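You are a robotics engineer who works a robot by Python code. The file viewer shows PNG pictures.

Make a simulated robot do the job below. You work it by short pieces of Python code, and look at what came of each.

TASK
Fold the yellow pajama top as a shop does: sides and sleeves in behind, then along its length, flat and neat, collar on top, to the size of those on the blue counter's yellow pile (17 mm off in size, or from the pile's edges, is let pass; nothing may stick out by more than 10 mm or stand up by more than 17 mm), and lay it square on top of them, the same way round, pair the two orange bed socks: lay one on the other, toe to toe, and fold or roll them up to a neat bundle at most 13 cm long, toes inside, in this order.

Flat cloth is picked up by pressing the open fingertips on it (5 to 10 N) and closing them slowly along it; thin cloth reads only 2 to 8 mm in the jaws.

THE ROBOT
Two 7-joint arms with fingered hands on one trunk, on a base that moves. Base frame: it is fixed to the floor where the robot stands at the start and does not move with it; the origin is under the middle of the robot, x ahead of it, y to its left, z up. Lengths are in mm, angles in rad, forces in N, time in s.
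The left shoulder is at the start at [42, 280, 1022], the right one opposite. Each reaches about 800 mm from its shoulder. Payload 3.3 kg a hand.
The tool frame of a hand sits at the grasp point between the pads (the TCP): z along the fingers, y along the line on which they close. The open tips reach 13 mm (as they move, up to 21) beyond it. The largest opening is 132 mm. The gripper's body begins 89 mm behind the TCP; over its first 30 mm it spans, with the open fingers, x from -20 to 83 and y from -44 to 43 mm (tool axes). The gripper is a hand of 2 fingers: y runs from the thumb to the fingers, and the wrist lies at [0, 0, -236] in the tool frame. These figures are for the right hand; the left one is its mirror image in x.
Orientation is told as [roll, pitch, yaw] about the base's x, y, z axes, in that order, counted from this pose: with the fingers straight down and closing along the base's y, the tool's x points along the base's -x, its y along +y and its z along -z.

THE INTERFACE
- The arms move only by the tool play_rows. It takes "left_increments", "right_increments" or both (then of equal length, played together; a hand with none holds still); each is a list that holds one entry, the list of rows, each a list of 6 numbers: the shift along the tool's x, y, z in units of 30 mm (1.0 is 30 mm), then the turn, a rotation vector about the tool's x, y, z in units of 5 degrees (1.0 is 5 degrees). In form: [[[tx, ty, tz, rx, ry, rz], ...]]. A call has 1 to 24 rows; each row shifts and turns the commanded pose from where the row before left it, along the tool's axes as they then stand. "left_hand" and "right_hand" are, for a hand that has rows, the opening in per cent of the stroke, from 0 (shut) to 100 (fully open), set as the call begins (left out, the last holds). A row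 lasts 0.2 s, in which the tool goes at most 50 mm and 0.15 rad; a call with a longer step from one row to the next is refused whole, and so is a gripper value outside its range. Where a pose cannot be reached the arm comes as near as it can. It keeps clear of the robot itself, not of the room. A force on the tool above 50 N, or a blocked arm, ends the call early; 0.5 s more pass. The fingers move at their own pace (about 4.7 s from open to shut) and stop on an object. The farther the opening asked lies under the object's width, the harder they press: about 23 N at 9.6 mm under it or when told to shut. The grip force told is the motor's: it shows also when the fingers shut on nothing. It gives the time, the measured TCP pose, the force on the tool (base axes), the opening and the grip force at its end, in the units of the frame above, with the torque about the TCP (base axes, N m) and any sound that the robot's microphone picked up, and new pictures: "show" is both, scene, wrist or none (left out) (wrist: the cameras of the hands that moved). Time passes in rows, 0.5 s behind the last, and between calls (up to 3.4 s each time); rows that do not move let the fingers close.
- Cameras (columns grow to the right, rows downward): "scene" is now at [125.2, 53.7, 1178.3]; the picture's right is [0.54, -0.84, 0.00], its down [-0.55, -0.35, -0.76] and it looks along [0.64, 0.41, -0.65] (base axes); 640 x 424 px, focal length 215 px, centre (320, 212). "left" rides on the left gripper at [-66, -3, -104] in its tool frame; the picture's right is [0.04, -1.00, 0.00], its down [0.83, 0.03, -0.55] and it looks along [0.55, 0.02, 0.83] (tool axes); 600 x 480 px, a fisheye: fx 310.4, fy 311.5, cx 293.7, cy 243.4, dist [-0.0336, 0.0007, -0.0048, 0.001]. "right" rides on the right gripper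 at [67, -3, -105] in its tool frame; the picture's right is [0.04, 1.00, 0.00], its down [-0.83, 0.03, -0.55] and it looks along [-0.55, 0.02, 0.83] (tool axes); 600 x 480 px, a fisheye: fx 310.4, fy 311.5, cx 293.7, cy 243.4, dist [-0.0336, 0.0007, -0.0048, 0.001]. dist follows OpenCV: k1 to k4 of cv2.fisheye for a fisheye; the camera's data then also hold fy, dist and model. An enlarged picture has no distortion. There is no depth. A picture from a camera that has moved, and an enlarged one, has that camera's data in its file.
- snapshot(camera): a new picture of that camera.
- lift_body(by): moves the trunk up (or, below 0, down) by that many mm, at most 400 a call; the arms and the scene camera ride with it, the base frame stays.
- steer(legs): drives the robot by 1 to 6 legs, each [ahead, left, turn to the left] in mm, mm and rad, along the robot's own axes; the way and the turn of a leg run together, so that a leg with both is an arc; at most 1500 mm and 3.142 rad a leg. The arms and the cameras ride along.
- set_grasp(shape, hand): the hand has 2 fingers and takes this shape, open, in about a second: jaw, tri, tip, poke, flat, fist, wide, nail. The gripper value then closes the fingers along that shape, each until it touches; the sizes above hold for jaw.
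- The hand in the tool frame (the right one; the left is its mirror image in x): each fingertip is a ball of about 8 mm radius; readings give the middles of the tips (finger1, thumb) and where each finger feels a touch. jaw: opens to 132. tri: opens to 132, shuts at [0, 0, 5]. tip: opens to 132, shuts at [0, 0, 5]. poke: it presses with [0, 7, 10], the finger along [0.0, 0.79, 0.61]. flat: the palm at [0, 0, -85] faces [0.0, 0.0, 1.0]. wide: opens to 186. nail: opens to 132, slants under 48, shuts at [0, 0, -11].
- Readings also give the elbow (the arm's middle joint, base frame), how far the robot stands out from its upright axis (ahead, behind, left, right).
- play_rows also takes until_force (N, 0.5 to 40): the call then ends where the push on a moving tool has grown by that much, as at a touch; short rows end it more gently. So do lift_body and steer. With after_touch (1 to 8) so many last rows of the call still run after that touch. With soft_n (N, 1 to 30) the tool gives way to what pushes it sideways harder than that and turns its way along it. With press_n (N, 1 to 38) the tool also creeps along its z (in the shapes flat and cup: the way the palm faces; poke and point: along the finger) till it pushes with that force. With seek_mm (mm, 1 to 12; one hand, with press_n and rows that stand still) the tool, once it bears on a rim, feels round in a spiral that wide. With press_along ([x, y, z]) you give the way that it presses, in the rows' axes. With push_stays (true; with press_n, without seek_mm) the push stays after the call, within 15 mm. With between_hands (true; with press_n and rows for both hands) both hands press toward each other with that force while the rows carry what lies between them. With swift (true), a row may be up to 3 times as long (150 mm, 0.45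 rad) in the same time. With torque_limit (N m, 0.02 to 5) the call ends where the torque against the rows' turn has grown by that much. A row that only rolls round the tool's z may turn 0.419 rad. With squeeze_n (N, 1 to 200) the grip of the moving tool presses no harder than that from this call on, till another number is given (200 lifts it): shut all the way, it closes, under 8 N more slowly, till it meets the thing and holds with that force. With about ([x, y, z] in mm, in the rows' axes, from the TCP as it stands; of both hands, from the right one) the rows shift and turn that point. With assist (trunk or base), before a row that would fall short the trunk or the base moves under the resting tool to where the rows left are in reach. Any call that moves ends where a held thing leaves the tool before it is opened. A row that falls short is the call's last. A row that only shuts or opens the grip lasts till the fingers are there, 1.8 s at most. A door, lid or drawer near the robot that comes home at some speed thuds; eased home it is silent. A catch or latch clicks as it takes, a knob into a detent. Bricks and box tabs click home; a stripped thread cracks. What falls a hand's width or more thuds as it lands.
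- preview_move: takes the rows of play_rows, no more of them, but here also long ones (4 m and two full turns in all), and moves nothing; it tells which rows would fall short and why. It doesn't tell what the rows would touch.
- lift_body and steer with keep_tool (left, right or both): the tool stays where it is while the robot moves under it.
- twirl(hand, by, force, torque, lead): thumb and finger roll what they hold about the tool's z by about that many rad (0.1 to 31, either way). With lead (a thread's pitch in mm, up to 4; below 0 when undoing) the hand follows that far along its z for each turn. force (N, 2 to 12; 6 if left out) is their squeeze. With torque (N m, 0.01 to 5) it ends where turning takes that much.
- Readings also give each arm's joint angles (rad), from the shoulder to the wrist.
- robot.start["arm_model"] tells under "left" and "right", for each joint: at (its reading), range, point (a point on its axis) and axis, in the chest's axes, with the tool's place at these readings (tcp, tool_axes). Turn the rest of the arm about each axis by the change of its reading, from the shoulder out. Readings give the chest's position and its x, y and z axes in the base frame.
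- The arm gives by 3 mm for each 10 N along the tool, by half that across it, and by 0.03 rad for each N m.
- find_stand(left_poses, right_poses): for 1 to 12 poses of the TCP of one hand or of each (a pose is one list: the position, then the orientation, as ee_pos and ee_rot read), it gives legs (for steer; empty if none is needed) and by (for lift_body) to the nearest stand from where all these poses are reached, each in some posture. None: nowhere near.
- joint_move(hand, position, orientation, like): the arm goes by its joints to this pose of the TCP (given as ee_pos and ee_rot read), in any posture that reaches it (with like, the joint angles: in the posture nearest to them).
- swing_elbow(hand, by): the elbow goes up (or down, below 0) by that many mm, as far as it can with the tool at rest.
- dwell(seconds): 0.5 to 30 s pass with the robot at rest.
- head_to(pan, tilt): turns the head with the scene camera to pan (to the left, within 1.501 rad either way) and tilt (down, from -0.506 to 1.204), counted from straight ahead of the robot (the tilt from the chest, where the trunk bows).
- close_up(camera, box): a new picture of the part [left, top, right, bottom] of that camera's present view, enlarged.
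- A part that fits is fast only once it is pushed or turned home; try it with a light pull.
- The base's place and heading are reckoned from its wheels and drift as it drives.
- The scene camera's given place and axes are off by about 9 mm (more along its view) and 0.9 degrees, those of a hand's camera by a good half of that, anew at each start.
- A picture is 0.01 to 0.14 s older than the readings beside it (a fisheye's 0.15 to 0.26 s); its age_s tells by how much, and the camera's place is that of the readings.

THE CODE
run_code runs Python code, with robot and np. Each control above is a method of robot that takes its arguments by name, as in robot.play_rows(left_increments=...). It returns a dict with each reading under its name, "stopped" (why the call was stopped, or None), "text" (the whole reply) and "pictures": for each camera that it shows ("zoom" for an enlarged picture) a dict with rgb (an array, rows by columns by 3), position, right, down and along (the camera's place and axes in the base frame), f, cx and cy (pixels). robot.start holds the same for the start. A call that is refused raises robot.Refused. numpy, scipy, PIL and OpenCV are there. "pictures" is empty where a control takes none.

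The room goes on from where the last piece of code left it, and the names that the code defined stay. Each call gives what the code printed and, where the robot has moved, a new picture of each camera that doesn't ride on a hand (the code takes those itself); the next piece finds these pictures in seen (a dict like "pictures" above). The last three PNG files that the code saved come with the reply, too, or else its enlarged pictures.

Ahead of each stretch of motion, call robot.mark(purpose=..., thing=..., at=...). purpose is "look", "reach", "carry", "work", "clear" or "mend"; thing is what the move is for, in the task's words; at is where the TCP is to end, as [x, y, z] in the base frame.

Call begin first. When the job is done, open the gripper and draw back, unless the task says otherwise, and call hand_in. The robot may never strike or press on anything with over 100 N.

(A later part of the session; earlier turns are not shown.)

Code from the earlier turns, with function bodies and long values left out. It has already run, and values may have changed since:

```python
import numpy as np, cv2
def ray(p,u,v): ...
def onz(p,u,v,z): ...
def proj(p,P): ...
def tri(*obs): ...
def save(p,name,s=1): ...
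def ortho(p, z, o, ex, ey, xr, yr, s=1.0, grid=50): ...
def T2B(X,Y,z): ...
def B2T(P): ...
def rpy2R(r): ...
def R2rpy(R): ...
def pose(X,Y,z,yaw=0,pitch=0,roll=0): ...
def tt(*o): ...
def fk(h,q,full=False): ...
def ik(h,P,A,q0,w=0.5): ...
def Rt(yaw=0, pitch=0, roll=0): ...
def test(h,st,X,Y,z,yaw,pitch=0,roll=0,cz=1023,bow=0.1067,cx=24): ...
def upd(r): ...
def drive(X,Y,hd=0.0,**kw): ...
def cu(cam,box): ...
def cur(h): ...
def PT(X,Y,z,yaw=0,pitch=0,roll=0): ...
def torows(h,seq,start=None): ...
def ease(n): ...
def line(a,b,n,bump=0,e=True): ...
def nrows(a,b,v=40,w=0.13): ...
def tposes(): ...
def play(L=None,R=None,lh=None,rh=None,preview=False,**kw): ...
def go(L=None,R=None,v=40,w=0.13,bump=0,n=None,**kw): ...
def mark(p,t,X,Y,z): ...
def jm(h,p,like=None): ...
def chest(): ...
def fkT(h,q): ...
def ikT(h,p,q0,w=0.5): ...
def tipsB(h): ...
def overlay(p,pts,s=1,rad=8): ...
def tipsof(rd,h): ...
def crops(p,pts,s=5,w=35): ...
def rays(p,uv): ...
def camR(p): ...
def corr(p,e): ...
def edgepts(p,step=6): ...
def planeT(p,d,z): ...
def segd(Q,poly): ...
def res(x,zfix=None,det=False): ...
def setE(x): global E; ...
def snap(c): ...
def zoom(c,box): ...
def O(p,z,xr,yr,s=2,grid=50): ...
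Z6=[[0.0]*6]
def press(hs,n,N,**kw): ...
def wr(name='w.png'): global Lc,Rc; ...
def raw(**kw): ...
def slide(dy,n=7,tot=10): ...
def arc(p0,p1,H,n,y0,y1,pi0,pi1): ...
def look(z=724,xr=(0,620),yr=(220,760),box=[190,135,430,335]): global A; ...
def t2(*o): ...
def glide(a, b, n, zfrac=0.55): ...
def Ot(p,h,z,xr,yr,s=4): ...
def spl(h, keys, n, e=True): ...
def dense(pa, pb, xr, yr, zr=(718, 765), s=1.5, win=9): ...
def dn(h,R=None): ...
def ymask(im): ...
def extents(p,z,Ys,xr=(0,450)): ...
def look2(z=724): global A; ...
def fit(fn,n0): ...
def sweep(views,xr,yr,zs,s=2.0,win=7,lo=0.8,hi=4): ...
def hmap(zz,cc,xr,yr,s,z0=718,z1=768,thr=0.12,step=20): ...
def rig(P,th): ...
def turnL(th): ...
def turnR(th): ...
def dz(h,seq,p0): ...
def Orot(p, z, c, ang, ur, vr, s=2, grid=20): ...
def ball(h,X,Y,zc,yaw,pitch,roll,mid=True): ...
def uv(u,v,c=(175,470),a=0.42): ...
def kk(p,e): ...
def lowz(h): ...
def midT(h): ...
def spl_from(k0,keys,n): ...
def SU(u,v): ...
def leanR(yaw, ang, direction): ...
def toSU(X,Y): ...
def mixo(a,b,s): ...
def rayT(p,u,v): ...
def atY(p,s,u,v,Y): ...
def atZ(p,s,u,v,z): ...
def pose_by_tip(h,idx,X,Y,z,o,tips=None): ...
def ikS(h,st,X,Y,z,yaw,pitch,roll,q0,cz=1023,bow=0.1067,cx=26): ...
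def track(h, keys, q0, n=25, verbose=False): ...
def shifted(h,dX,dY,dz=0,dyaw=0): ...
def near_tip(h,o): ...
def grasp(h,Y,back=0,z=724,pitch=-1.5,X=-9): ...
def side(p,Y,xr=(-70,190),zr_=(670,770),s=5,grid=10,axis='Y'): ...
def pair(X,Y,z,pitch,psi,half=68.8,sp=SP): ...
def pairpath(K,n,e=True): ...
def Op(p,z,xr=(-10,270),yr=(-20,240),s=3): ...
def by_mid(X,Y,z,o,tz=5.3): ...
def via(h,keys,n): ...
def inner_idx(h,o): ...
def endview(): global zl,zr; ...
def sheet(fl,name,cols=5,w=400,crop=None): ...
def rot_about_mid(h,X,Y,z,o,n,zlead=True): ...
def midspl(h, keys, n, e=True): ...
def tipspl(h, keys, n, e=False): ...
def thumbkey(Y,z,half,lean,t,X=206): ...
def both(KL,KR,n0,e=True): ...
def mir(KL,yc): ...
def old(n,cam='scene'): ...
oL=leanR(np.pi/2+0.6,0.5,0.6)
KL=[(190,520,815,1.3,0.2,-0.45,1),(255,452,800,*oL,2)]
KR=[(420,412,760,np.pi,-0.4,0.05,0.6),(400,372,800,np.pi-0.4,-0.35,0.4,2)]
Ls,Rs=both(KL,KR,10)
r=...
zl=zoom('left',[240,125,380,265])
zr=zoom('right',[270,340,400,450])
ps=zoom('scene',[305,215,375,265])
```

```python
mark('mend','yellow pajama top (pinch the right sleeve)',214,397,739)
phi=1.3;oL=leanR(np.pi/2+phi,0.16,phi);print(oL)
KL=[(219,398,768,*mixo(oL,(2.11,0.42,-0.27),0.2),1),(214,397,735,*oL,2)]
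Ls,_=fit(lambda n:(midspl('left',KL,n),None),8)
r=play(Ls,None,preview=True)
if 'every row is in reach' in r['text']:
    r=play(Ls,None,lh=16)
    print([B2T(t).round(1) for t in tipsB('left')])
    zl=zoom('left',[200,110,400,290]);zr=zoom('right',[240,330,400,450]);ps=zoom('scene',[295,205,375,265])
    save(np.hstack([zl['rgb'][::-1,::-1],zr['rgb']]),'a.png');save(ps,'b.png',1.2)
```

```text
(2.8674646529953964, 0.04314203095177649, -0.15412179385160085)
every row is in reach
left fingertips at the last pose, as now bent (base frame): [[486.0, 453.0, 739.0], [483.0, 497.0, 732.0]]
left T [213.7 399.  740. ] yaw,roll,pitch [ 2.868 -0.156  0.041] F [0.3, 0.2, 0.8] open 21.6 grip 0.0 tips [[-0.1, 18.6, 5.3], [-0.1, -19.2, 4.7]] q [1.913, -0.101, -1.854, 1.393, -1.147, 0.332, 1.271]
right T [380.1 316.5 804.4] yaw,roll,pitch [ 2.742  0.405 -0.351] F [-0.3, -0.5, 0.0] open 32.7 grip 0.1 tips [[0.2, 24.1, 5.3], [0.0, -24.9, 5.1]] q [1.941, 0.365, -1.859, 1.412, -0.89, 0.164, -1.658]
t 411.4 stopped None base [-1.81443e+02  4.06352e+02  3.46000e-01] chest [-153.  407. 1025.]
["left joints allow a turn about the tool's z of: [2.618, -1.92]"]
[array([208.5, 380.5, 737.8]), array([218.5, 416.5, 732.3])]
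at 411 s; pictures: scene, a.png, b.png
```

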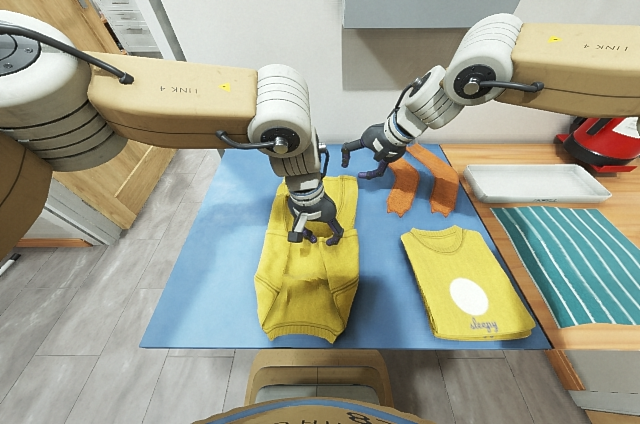

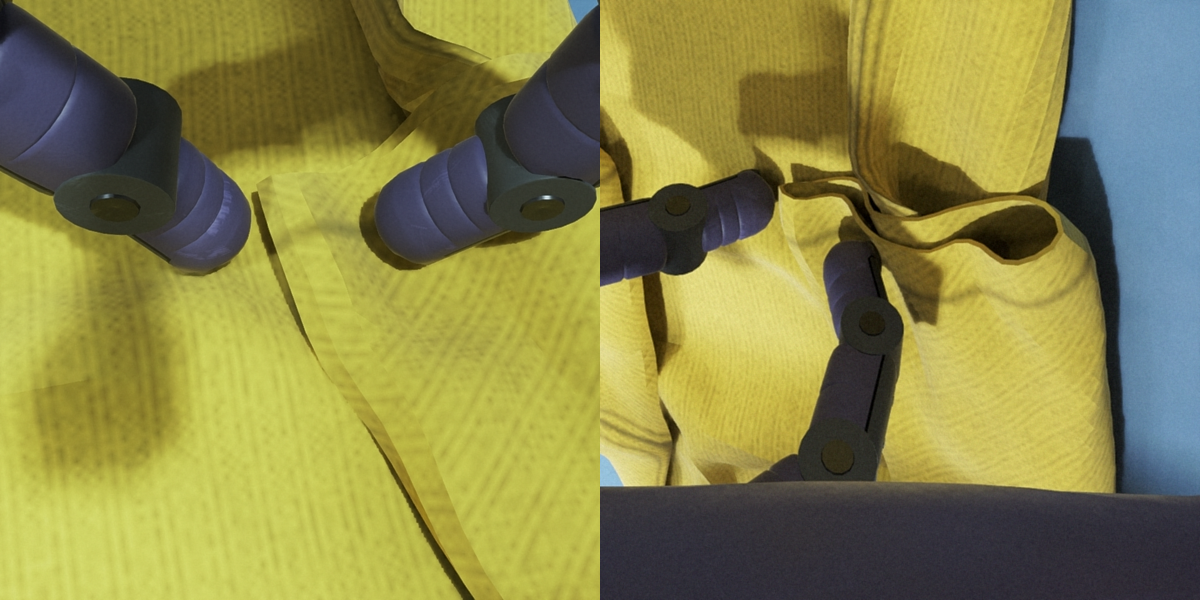

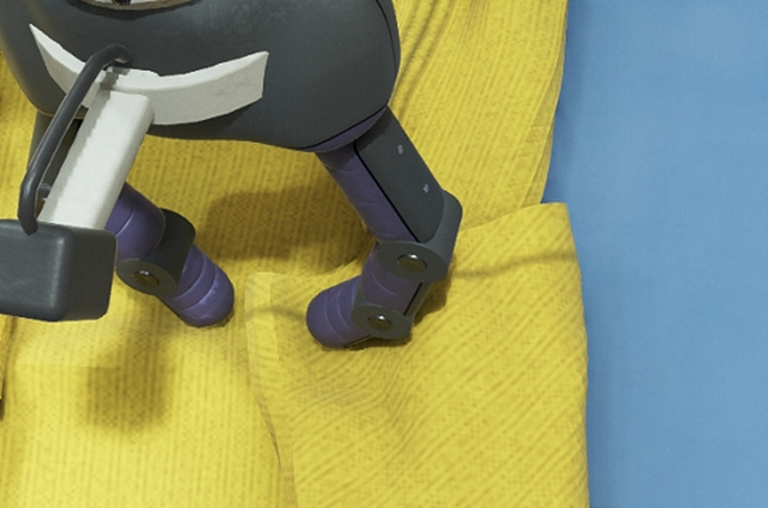

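```python
oL=leanR(np.pi/2+phi,0.03,phi)
Ls=midspl('left',[(213,395.5,733.0,*oL,1)],3)
r=play(Ls,None)
print([B2T(t).round(1) for t in tipsB('left')])
zr=zoom('right',[260,340,370,430]);A=zr['rgb']
r=raw(left_increments=[[[0,-3/3/30,0,0,0,0]]*3+Z6*3],left_hand=0)
Ls=line(cur('left'),shifted('left',-8,-2,28),4)
r=play(Ls,None)
zl=zoom('left',[180,90,420,300]);zr=zoom('right',[240,330,400,450]);ps=zoom('scene',[285,195,385,275])
save(np.hstack([A,zl['rgb'][::-1,::-1],zr['rgb']]),'a.png');save(ps,'b.png',1.2)
```

```text
left T [213.3 396.1 738.1] yaw,roll,pitch [ 2.871 -0.03   0.008] F [0.9, -0.1, 1.2] open 21.0 grip 0.1 tips [[0.4, 19.1, 5.6], [-0.1, -19.2, 4.7]] q [1.948, -0.251, -1.906, 1.271, -1.225, 0.375, 1.271]
right T [380.1 316.3 804.5] yaw,roll,pitch [ 2.742  0.405 -0.351] F [-0.2, -0.8, -0.1] open 32.7 grip 0.2 tips [[0.2, 24.1, 5.3], [0.0, -24.9, 5.1]] q [1.941, 0.365, -1.859, 1.412, -0.89, 0.164, -1.658]
t 413.3 stopped None base [-1.81443e+02  4.06352e+02  3.46000e-01] chest [-153.  407. 1025.]
["left joints allow a turn about the tool's z of: [0.349, -1.745]"]
[array([208.5, 377.4, 733.1]), array([218.2, 414.4, 732.8])]
left T [213.5 398.5 738.5] yaw,roll,pitch [ 2.871 -0.03   0.008] F [0.7, -0.2, 2.7] open 0.0 grip 22.9 tips [[-0.2, 9.1, 6.7], [0.0, -7.1, 5.7]] q [1.948, -0.241, -1.904, 1.281, -1.227, 0.372, 1.272]
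right T [380.  316.4 804.4] yaw,roll,pitch [ 2.742  0.405 -0.351] F [-0.1, -0.4, 0.0] open 32.7 grip 0.2 tips [[0.2, 24.1, 5.3], [0.0, -24.9, 5.1]] q [1.941, 0.365, -1.859, 1.41, -0.89, 0.164, -1.66]
t 414.9 stopped None base [-1.81443e+02  4.06352e+02  3.46000e-01] chest [-153.  407. 1025.]
[]
left T [205.6 396.7 765.7] yaw,roll,pitch [ 2.871 -0.029  0.008] F [1.0, 0.2, 0.2] open 0.0 grip 22.8 tips [[-0.2, 9.1, 6.7], [0.0, -7.1, 5.7]] q [2.004, -0.23, -1.848, 1.321, -1.272, 0.401, 1.297]
right T [380.1 316.3 804.5] yaw,roll,pitch [ 2.742  0.405 -0.351] F [-0.3, -0.2, 0.1] open 32.7 grip 0.1 tips [[0.2, 24.1, 5.3], [0.0, -24.9, 5.1]] q [1.941, 0.365, -1.859, 1.412, -0.89, 0.164, -1.66]
t 416.1 stopped None base [-1.81443e+02  4.06352e+02  3.46000e-01] chest [-153.  407. 1025.]
["left joints allow a turn about the tool's z of: [0.698, -1.745]"]
at 416 s; pictures: scene, a.png, b.png
```

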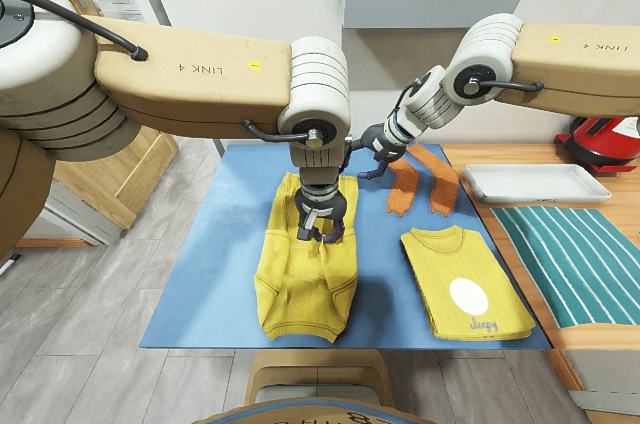

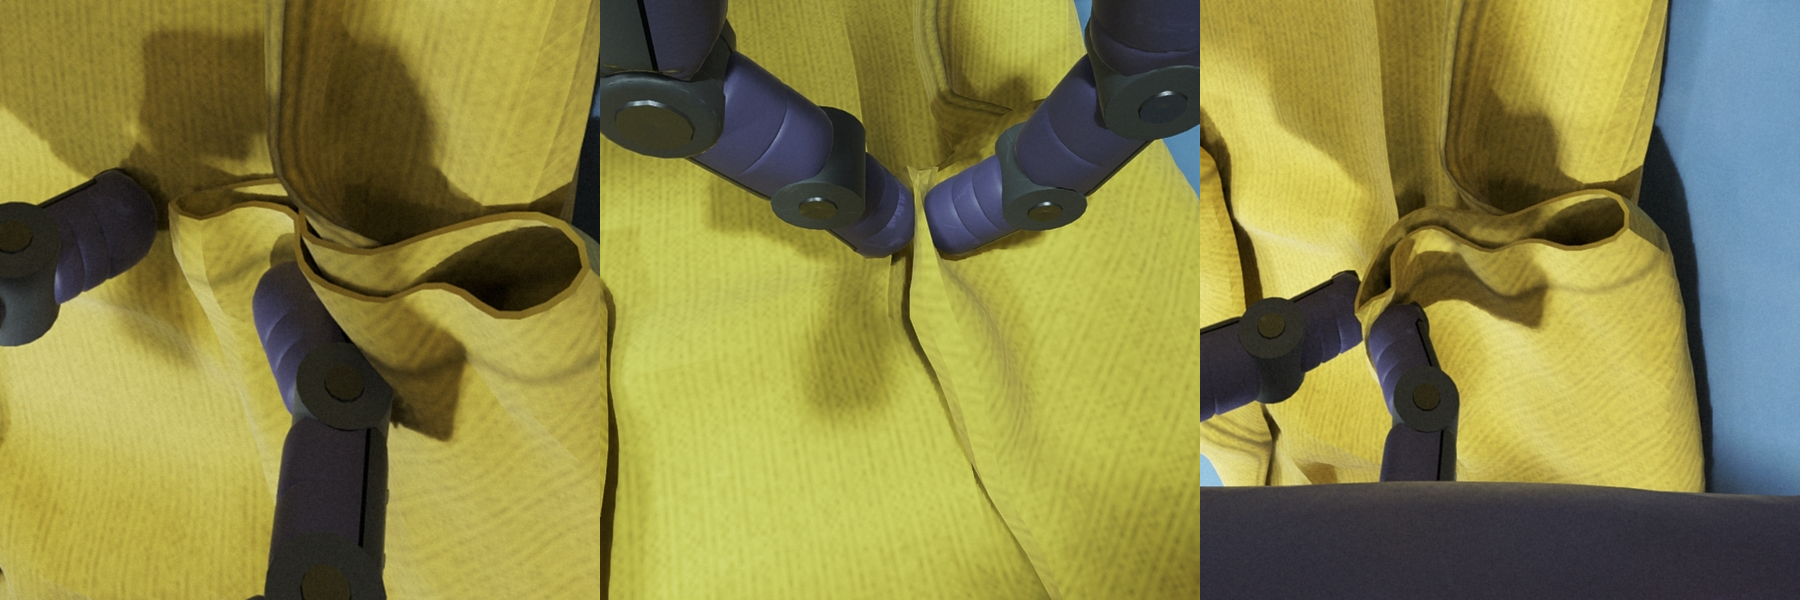

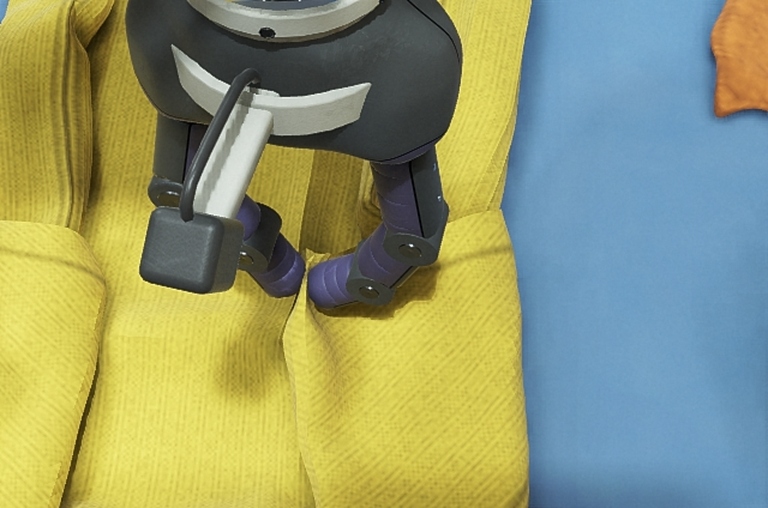

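```python
mark('mend','yellow pajama top (free the back from the sleeve pinch)',212,398,755)
oL=leanR(np.pi/2+phi,0.85,phi)
Ls,_=fit(lambda n:(midspl('left',[(211,394,752,*oL,1)],n),None),7)
r=play(Ls,None)
r=raw(left_increments=[[[0,3/30,0,0,0,0]]*2+Z6*1],left_hand=10)
print([B2T(t).round(1) for t in tipsB('left')])
zl=zoom('left',[180,90,420,300]);zr=zoom('right',[240,330,400,450]);ps=zoom('scene',[285,195,385,275])
save(np.hstack([zl['rgb'][::-1,::-1],zr['rgb']]),'a.png');save(ps,'b.png',1.2)
```

```text
left T [211.9 398.2 756.2] yaw,roll,pitch [ 2.742 -0.807  0.296] F [0.1, 0.1, 1.0] open 0.0 grip 23.0 tips [[-0.2, 9.1, 6.7], [0.1, -7.2, 4.3]] q [1.588, 0.41, -1.67, 1.569, -0.745, 0.436, 1.011]
right T [380.1 317.2 804.5] yaw,roll,pitch [ 2.742  0.405 -0.351] F [-0.2, -0.6, -0.1] open 32.7 grip 0.0 tips [[0.2, 24.1, 5.3], [0.0, -24.9, 5.1]] q [1.939, 0.365, -1.859, 1.412, -0.888, 0.164, -1.658]
t 418.7 stopped None base [-1.81443e+02  4.06352e+02  3.46000e-01] chest [-153.  408. 1026.]
["left joints allow a turn about the tool's z of: [4.538, -2.269]"]
left T [210.9 394.  760.2] yaw,roll,pitch [ 2.739 -0.807  0.298] F [0.0, 0.2, 0.8] open 13.8 grip 0.1 tips [[0.6, 14.7, 4.5], [-0.4, -16.0, 3.9]] q [1.593, 0.401, -1.662, 1.573, -0.75, 0.433, 1.023]
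right T [380.1 317.2 804.5] yaw,roll,pitch [ 2.742  0.405 -0.351] F [-0.2, -0.8, 0.1] open 32.7 grip 0.1 tips [[0.2, 24.1, 5.3], [0.0, -24.9, 5.1]] q [1.939, 0.365, -1.859, 1.412, -0.888, 0.164, -1.66]
t 419.8 stopped None base [-1.81443e+02  4.06352e+02  3.46000e-01] chest [-153.  408. 1026.]
[]
[array([208. , 381.2, 768.2]), array([212.6, 401.5, 745.6])]
at 420 s; pictures: scene, a.png, b.png
```

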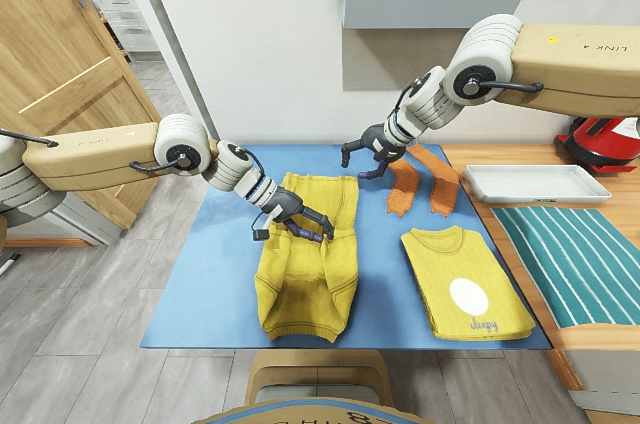

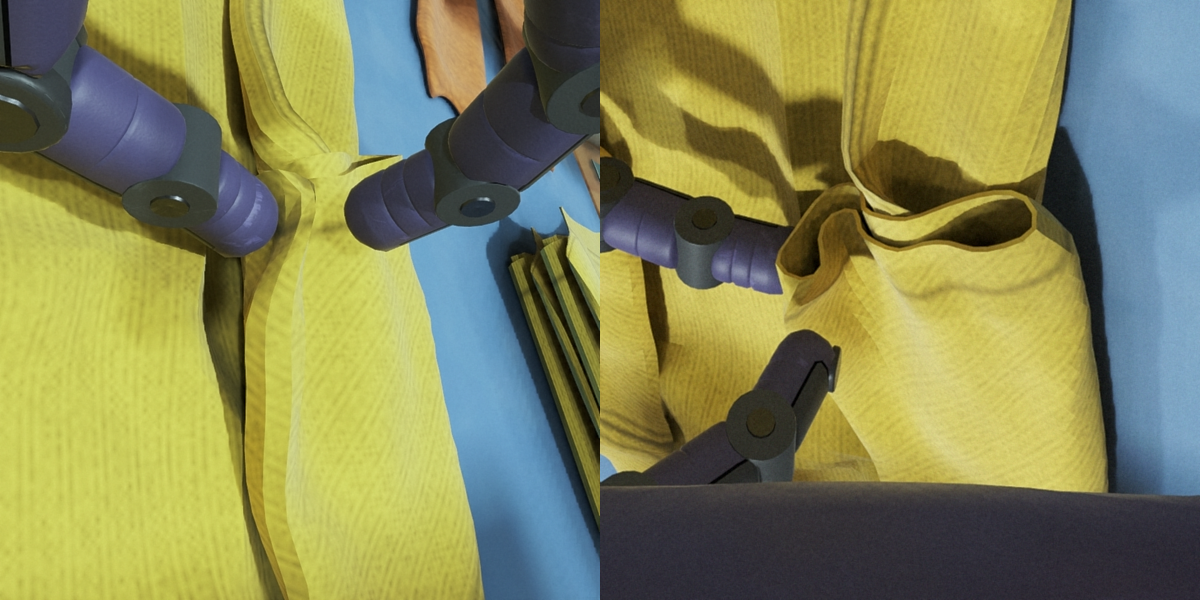

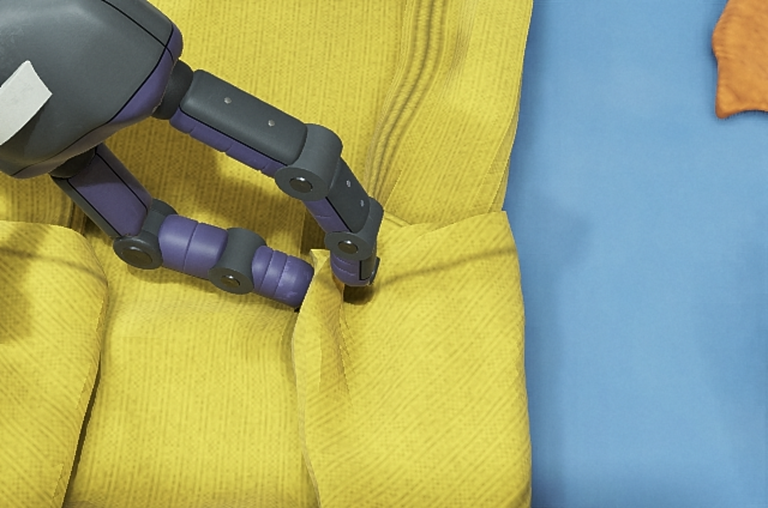

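```python
def about_thumb(h,T,half,lean,phi_,t):
    d=np.array([-np.cos(phi_)*np.cos(lean),-np.sin(phi_)*np.cos(lean),np.sin(lean)]);m=np.array(T)+half*d
    return (*m,*leanR(np.pi/2+phi_,lean,phi_),t)
T=(212.5,400.5,744.5)
Ls,_=fit(lambda n:(midspl('left',[about_thumb('left',T,15.3,0.5,phi,1),about_thumb('left',T,15.3,0.12,phi,2)],n),None),7)
r=play(Ls,None)
r=raw(left_increments=[[[0,-5/2/30,0,0,0,0]]*2+Z6*3],left_hand=0)
print([B2T(t).round(1) for t in tipsB('left')])
zl=zoom('left',[200,110,400,290]);A=zl['rgb'][::-1,::-1]
mark('mend','yellow pajama top (lay the right sleeve across the back)',160,370,820)
Ls,_=fit(lambda n:(midspl('left',[(160,368,815,*leanR(np.pi/2+1.5,0.45,1.4),1)],n),None),6)
r=play(Ls,None)
zl=zoom('left',[120,30,480,330]);zr=zoom('right',[200,300,420,460]);ps=zoom('scene',[235,165,405,355])
save(np.hstack([A,zl['rgb'][::-1,::-1],zr['rgb']]),'a.png');save(ps,'b.png',1.4)
```

```text
left T [208.3 386.1 752.8] yaw,roll,pitch [ 2.87  -0.114  0.034] F [0.6, -0.5, 0.2] open 13.5 grip 0.0 tips [[0.6, 14.7, 4.5], [-0.9, -15.3, 4.7]] q [1.957, -0.183, -1.852, 1.337, -1.189, 0.379, 1.295]
right T [380.1 316.4 804.6] yaw,roll,pitch [ 2.742  0.405 -0.351] F [-0.3, -0.4, -0.2] open 32.7 grip 0.1 tips [[0.2, 24.1, 5.3], [0.0, -24.9, 5.1]] q [1.943, 0.365, -1.859, 1.41, -0.89, 0.166, -1.658]
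t 421.6 stopped None base [-1.81443e+02  4.06352e+02  3.46000e-01] chest [-153.  407. 1025.]
["left joints allow a turn about the tool's z of: [1.745, -1.745]"]
left T [209.6 391.4 752. ] yaw,roll,pitch [ 2.87  -0.115  0.034] F [0.7, 0.0, 0.4] open 0.0 grip 23.2 tips [[0.3, 8.4, 7.0], [0.8, -7.3, 5.3]] q [1.953, -0.162, -1.85, 1.354, -1.187, 0.372, 1.29]
right T [380.1 316.4 804.5] yaw,roll,pitch [ 2.742  0.405 -0.351] F [-0.2, -0.6, -0.1] open 32.7 grip 0.0 tips [[0.2, 24.1, 5.3], [0.0, -24.9, 5.1]] q [1.943, 0.365, -1.859, 1.412, -0.89, 0.164, -1.658]
t 423.6 stopped None base [-1.81443e+02  4.06352e+02  3.46000e-01] chest [-153.  407. 1025.]
[]
[array([207.4, 382.5, 746.1]), array([212.1, 397.6, 745.9])]
left T [160.7 370.3 819. ] yaw,roll,pitch [ 3.05  -0.447  0.085] F [0.3, 0.1, 0.4] open 0.0 grip 22.7 tips [[0.3, 8.4, 7.0], [0.8, -7.3, 5.3]] q [1.892, 0.147, -1.548, 1.778, -1.114, 0.248, 1.665]
right T [380.  316.8 804.5] yaw,roll,pitch [ 2.742  0.405 -0.351] F [-0.2, -0.4, 0.0] open 32.7 grip 0.2 tips [[0.2, 24.1, 5.3], [0.0, -24.9, 5.1]] q [1.943, 0.365, -1.859, 1.412, -0.89, 0.164, -1.658]
t 426.0 stopped None base [-1.81443e+02  4.06352e+02  3.46000e-01] chest [-153.  408. 1025.]
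["left joints allow a turn about the tool's z of: [5.061, -1.396]"]
at 426 s; pictures: scene, a.png, b.png
```

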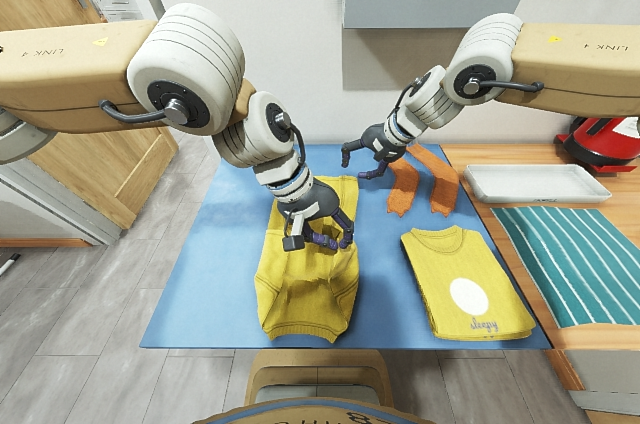

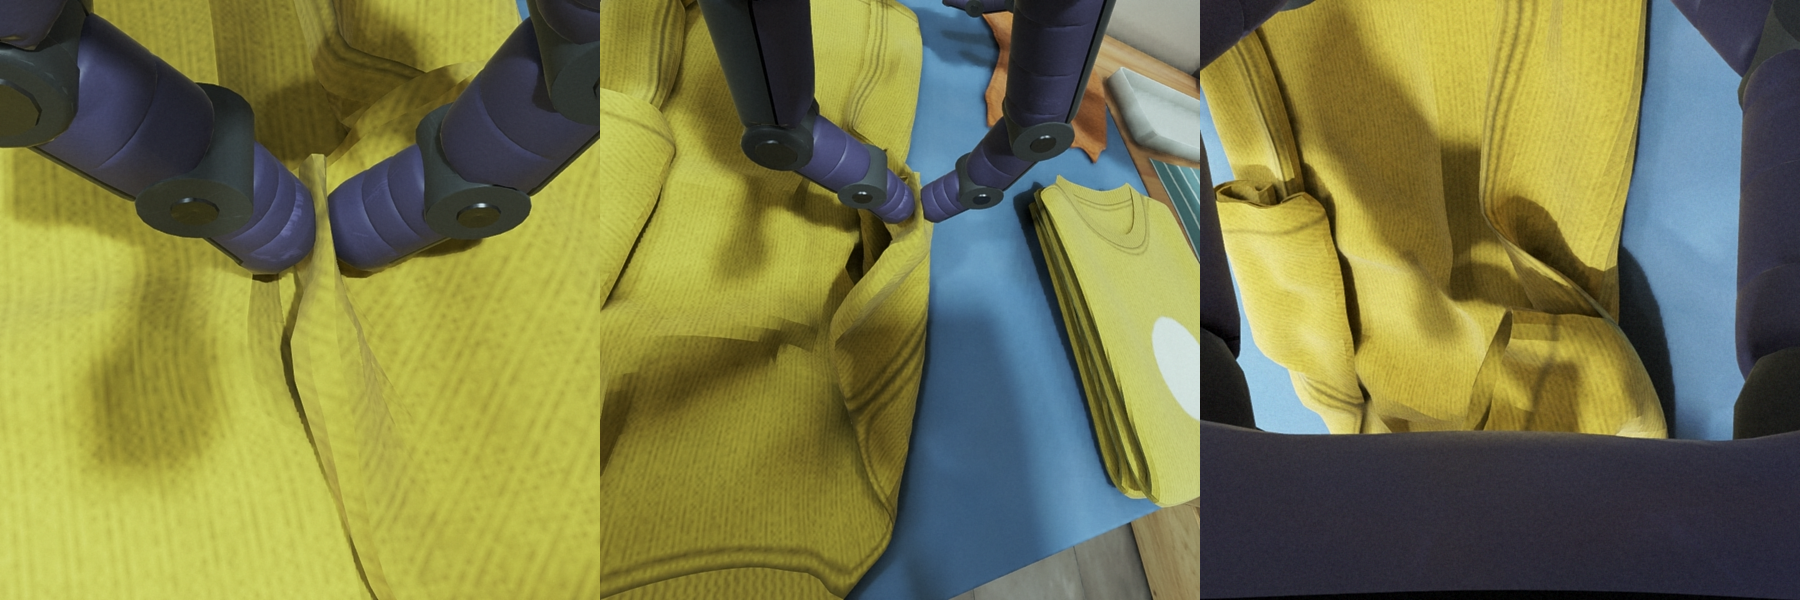

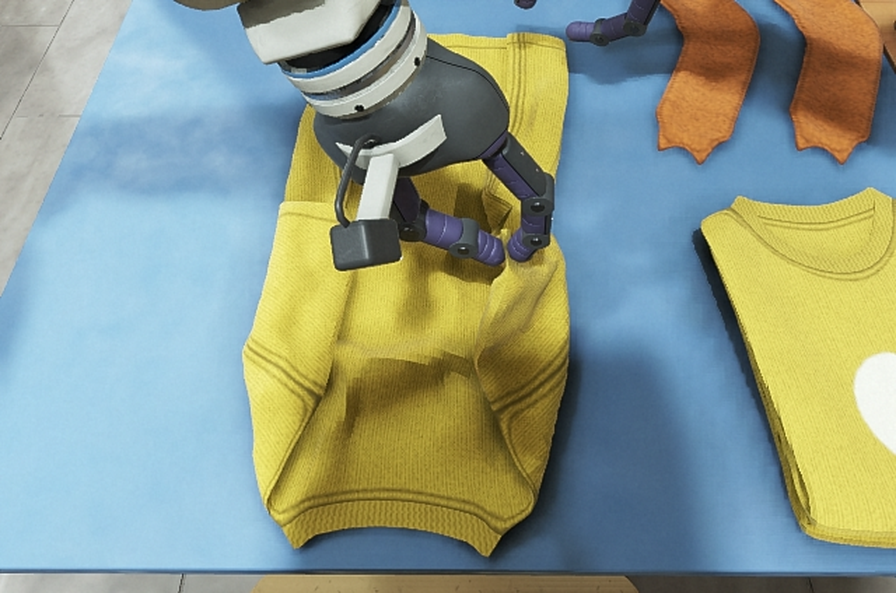

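```python
mark('mend','yellow pajama top (lay the right sleeve across the back)',125,325,878)
Ls,_=fit(lambda n:(midspl('left',[(122,322,875,np.pi+0.25,0.0,-0.65,1)],n),None),6)
r=play(Ls,None,preview=True)
if 'every row is in reach' in r['text']:
    r=play(Ls,None)
    zl=zoom('left',[100,0,500,330]);zr=zoom('right',[150,150,450,450]);ps=zoom('scene',[235,145,435,355])
    save(np.hstack([zl['rgb'][::-1,::-1],zr['rgb']]),'a.png');save(ps,'b.png',1.4)
```

```text
every row is in reach
left fingertips at the last pose, as now bent (base frame): [[428.0, 365.0, 879.0], [420.0, 377.0, 870.0]]
left T [122.  325.  878.7] yaw,roll,pitch [-2.885 -0.65  -0.004] F [0.3, 0.4, 0.4] open 0.0 grip 22.6 tips [[0.3, 8.4, 7.0], [0.8, -7.3, 5.3]] q [1.881, 0.152, -1.358, 1.997, -1.087, 0.065, 2.206]
right T [380.1 316.7 804.4] yaw,roll,pitch [ 2.742  0.405 -0.351] F [-0.3, -0.4, -0.1] open 32.7 grip 0.0 tips [[0.2, 24.1, 5.3], [0.0, -24.9, 5.1]] q [1.941, 0.365, -1.859, 1.41, -0.89, 0.166, -1.66]
t 427.8 stopped None base [-1.81443e+02  4.06352e+02  3.46000e-01] chest [-153.  407. 1025.]
["left joints allow a turn about the tool's z of: [5.411, -0.873]"]
at 428 s; pictures: scene, a.png, b.png
```

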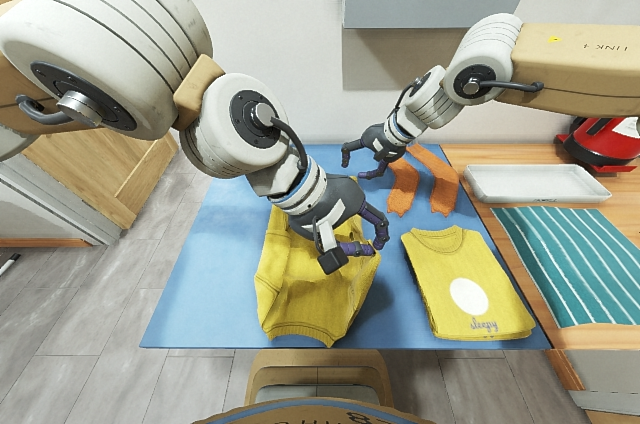

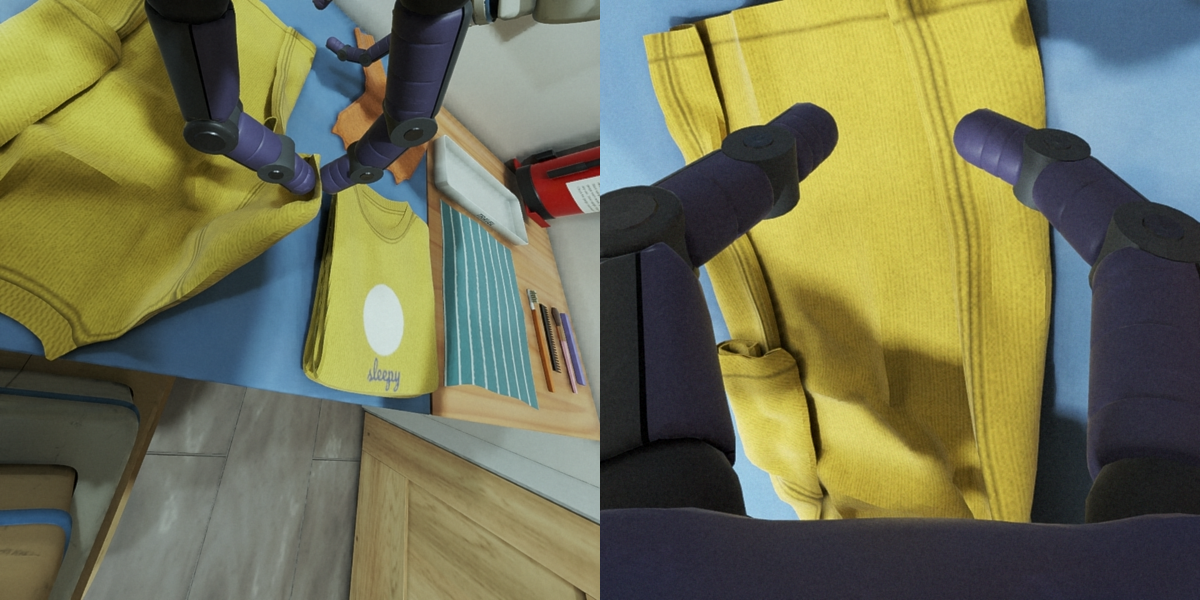

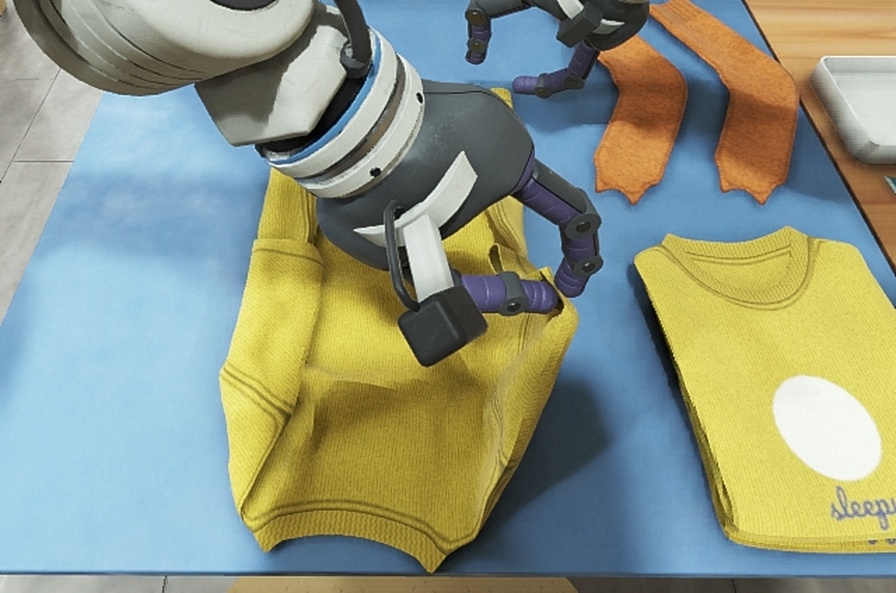

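```python
mark('mend','yellow pajama top (lay the right sleeve across the back)',121,482,752)
KL=[(121,328,846,np.pi+0.3,0,-0.65,0.8),(120,395,818,np.pi+0.4,0,-0.65,2),(120,452,775,np.pi+0.5,0,-0.62,3),(120,476,752,np.pi+0.5,0,-0.6,3.6)]
Ls,_=fit(lambda n:(midspl('left',KL,n),None),13)
r=play(Ls,None,preview=True)
if 'every row is in reach' in r['text']:
    r=play(Ls,None)
    zl=zoom('left',[100,0,500,330]);zr=zoom('right',[150,150,450,450]);ps=zoom('scene',[225,155,415,355])
    save(np.hstack([zl['rgb'][::-1,::-1],zr['rgb']]),'a.png');save(ps,'b.png',1.4);save(O(ps,733,(-20,480),(280,580),2,20),'c.png')
```

```text
every row is in reach
left fingertips at the last pose, as now bent (base frame): [[378.0, 512.0, 756.0], [366.0, 521.0, 748.0]]
left T [120.2 479.5 756.7] yaw,roll,pitch [-2.647 -0.603  0.004] F [0.2, -0.1, 0.6] open 0.0 grip 23.5 tips [[0.3, 8.4, 7.0], [0.8, -7.3, 5.3]] q [1.585, 0.684, -1.513, 2.311, -1.014, -0.07, 2.077]
right T [380.1 317.5 804.5] yaw,roll,pitch [ 2.742  0.405 -0.351] F [-0.4, -0.4, 0.0] open 32.7 grip 0.0 tips [[0.2, 24.1, 5.3], [0.0, -24.9, 5.1]] q [1.941, 0.365, -1.859, 1.41, -0.89, 0.166, -1.66]
t 430.8 stopped None base [-1.81443e+02  4.06352e+02  3.46000e-01] chest [-153.  408. 1025.]
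["left joints allow a turn about the tool's z of: [5.061, -0.873]"]
at 431 s; pictures: scene, a.png, b.png, c.png
```

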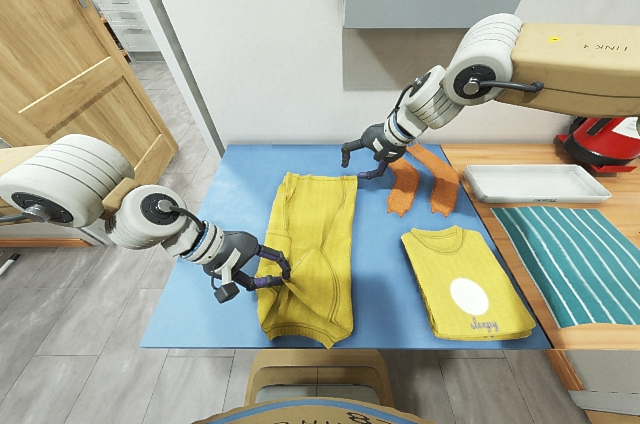

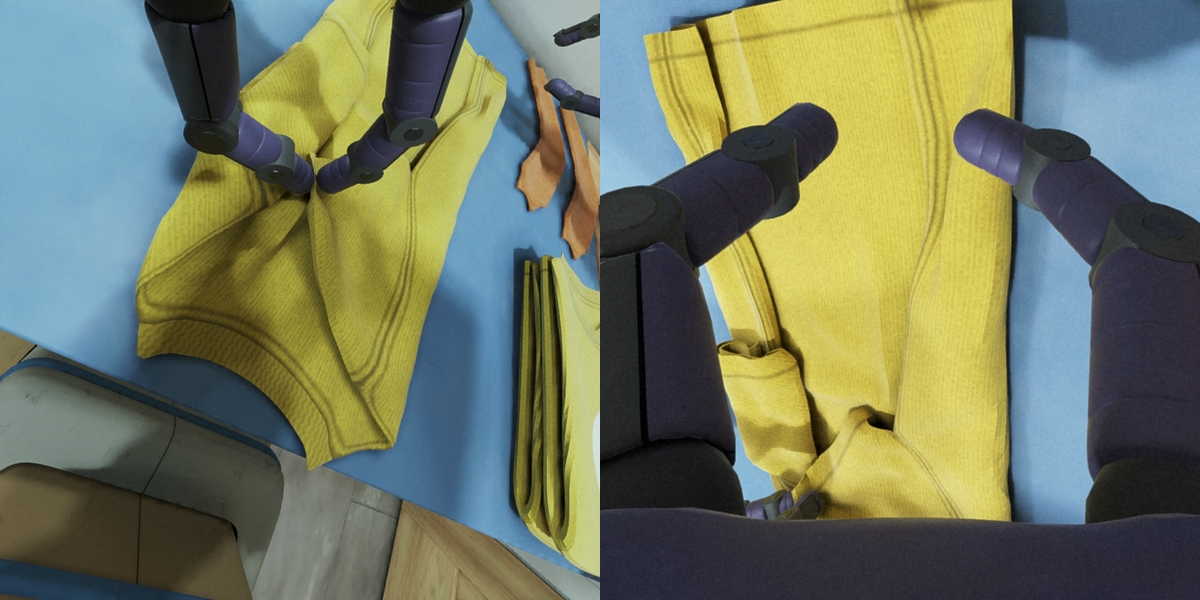

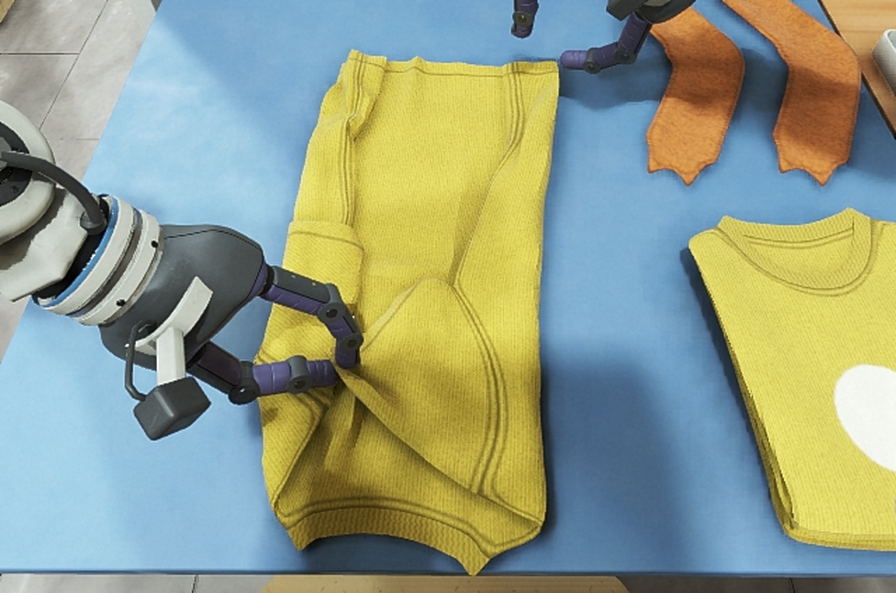

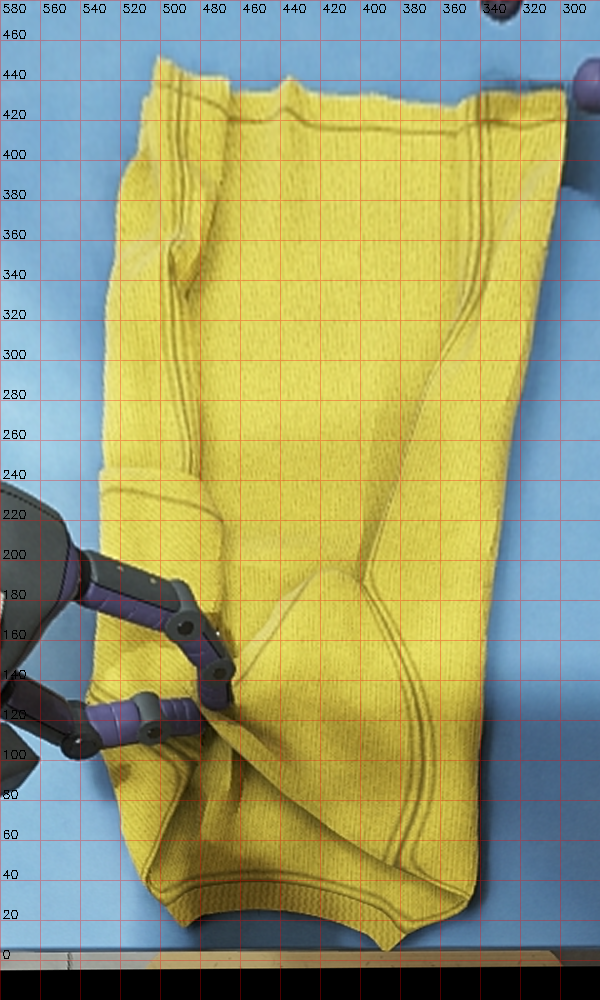

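```python
KL=[(113,487,755,np.pi+0.5,0,-0.6,1)]
Ls,_=fit(lambda n:(midspl('left',KL,n),None),3)
r=play(Ls,None)
mark('mend','yellow pajama top (let the sleeve go, reach for the left sleeve)',225,470,790)
KL=[(111,489,757,np.pi+0.5,0,-0.6,2),(108,498,762,np.pi+0.5,0,-0.6,4),(125,512,800,np.pi+0.3,0,-0.58,7)]
Ls,_=fit(lambda n:(midspl('left',KL,n,False),None),7)
r=play(Ls,None,lh=16)
ps=zoom('scene',[225,155,415,355]);save(O(ps,733,(-20,480),(280,580),2,20),'c.png')
# swap: left to the hem's left, right toward the left cuff (the base will step 50 to the left)
KL=[(230,530,815,2.0,-0.2,-0.5,1),(380,535,805,0.9,-0.35,-0.45,2)]
KR=[(310,370,810,1.8,-0.2,0.4,1),(222,412,792,0.35,0.05,0.25,2)]
Ls,Rs=both(KL,KR,14)
r=play(Ls,Rs,preview=True)
if 'every row is in reach' in r['text']:
    r=play(Ls,Rs,lh=25,rh=16)
    r=drive(-180,462);tposes()
    zl=snap('left');zr=snap('right');ps=zoom('scene',[235,155,435,355])
    save(np.hstack([zl['rgb'],zr['rgb']]),'a.png');save(ps,'b.png',1.4)
```

```text
left T [112.7 490.1 759.6] yaw,roll,pitch [-2.635 -0.593 -0.003] F [0.3, -0.2, 0.4] open 0.0 grip 22.9 tips [[0.3, 8.4, 7.0], [0.8, -7.3, 5.3]] q [1.597, 0.719, -1.508, 2.363, -1.028, -0.07, 2.11]
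right T [380.1 317.5 804.5] yaw,roll,pitch [ 2.742  0.405 -0.351] F [-0.2, -0.4, -0.1] open 32.7 grip 0.1 tips [[0.2, 24.1, 5.3], [0.0, -24.9, 5.1]] q [1.941, 0.365, -1.859, 1.41, -0.89, 0.166, -1.66]
t 432.4 stopped None base [-1.81443e+02  4.06352e+02  3.46000e-01] chest [-153.  408. 1025.]
["left joints allow a turn about the tool's z of: [5.061, -0.873]"]
left T [125.1 514.8 805.3] yaw,roll,pitch [-2.845e+00 -5.820e-01  1.000e-03] F [0.1, 0.1, 0.4] open 21.0 grip 0.0 tips [[-0.4, 18.5, 4.5], [0.0, -19.4, 5.3]] q [1.723, 0.803, -1.426, 2.36, -1.086, 0.138, 1.929]
right T [380.  317.6 804.5] yaw,roll,pitch [ 2.742  0.404 -0.35 ] F [-0.3, -0.4, -0.1] open 32.7 grip 0.0 tips [[0.2, 24.1, 5.3], [0.0, -24.9, 5.1]] q [1.941, 0.365, -1.859, 1.408, -0.89, 0.166, -1.66]
t 434.3 stopped None base [-1.81443e+02  4.06352e+02  3.46000e-01] chest [-153.  409. 1025.]
["left joints allow a turn about the tool's z of: [4.887, -1.047]"]
Traceback (most recent call last):
  File "code209", line 13, in <module>
    Ls,Rs=both(KL,KR,14)
          ~~~~^^^^^^^^^^
  File "code180", line 3, in both
    def both(KL,KR,n0,e=True): return fit(lambda n:(midspl('left',KL,n,e),midspl('right',KR,n,e)),n0)
                                      ~~~^^^^^^^^^^^^^^^^^^^^^^^^^^^^^^^^^^^^^^^^^^^^^^^^^^^^^^^^^^^^
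  File "code73", line 10, in fit
    raise ValueError('too long')
ValueError: too long
at 434 s; pictures: scene, c.png
```

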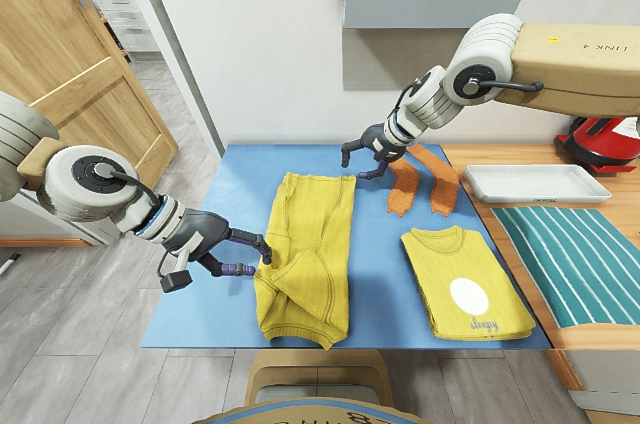

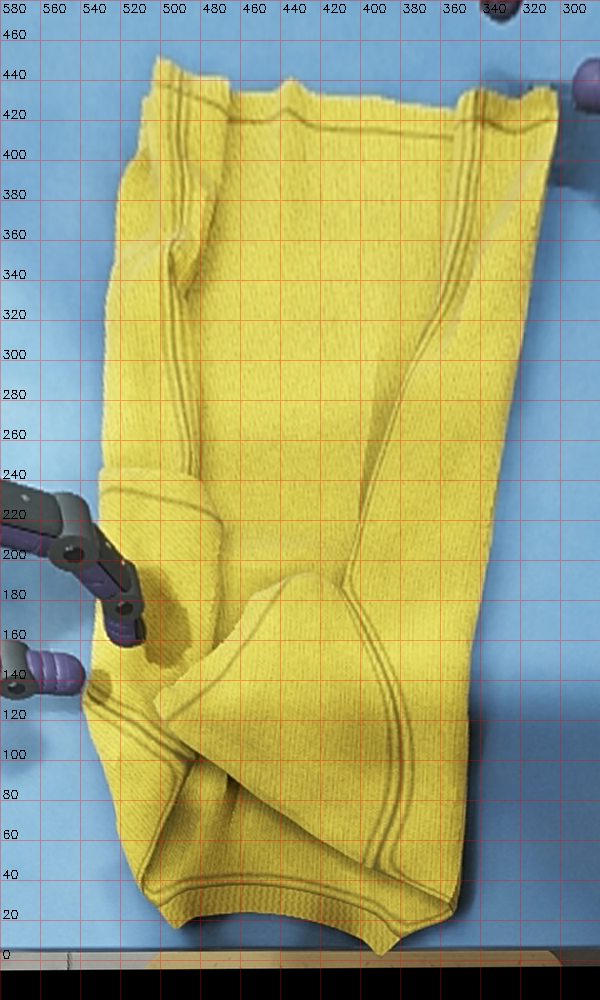

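```python
KL=[(230,525,815,np.pi,-0.2,-0.55,1),(345,520,815,np.pi-0.6,-0.3,-0.5,2)]
KR=[(300,360,808,3.0,-0.2,0.35,1),(222,412,792,np.pi+0.27,0.05,0.25,2)]
Ls,Rs=both(KL,KR,10)
r=play(Ls,Rs,preview=True)
if 'every row is in reach' in r['text']:
    r=play(Ls,Rs,lh=25,rh=16)
    r=drive(-180,462);tposes()
    zl=snap('left');zr=snap('right');ps=zoom('scene',[235,155,435,355])
    save(np.hstack([zl['rgb'],zr['rgb']]),'a.png');save(ps,'b.png',1.4)
```

```text
every row is in reach
left fingertips at the last pose, as now bent (base frame): [[561.0, 616.0, 819.0], [576.0, 650.0, 811.0]]
right fingertips at the last pose, as now bent (base frame): [[502.0, 470.0, 786.0], [475.0, 509.0, 799.0]]
left T [343.8 522.9 819.5] yaw,roll,pitch [ 2.546 -0.503 -0.303] F [0.1, 0.2, 0.4] open 32.7 grip 0.0 tips [[-0.2, 23.4, 5.0], [-0.2, -25.2, 5.3]] q [1.862, 0.545, -1.641, 1.564, -1.011, 0.168, 0.428]
right T [222.7 409.9 797.5] yaw,roll,pitch [-2.871  0.25   0.052] F [0.0, -0.1, -0.2] open 21.3 grip 0.1 tips [[0.4, 18.1, 4.9], [0.2, -19.3, 5.0]] q [2.053, 0.033, -1.84, 1.497, -1.072, 0.454, -1.827]
t 437.4 stopped None base [-1.81443e+02  4.06352e+02  3.46000e-01] chest [-153.  409. 1022.]
["left joints allow a turn about the tool's z of: [3.84, -2.793]", "right joints allow a turn about the tool's z of: [4.887, -1.571]"]
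left T [346.2 574.  819.3] yaw,roll,pitch [ 2.535 -0.502 -0.298] F [0.1, 0.0, 0.4] open 32.7 grip 0.0 tips [[-0.2, 23.4, 5.0], [-0.2, -25.2, 5.3]] q [1.864, 0.543, -1.642, 1.562, -1.012, 0.168, 0.428]
right T [224.  461.9 797.5] yaw,roll,pitch [-2.881  0.251  0.05 ] F [-0.1, -0.1, -0.2] open 21.3 grip 0.1 tips [[0.2, 18.7, 4.6], [0.2, -19.3, 5.0]] q [2.053, 0.033, -1.84, 1.497, -1.072, 0.454, -1.827]
t 438.9 stopped None base [-1.78219e+02  4.64243e+02  3.33000e-01] chest [-151.  464. 1022.]
at 439 s; pictures: scene, a.png, b.png
```

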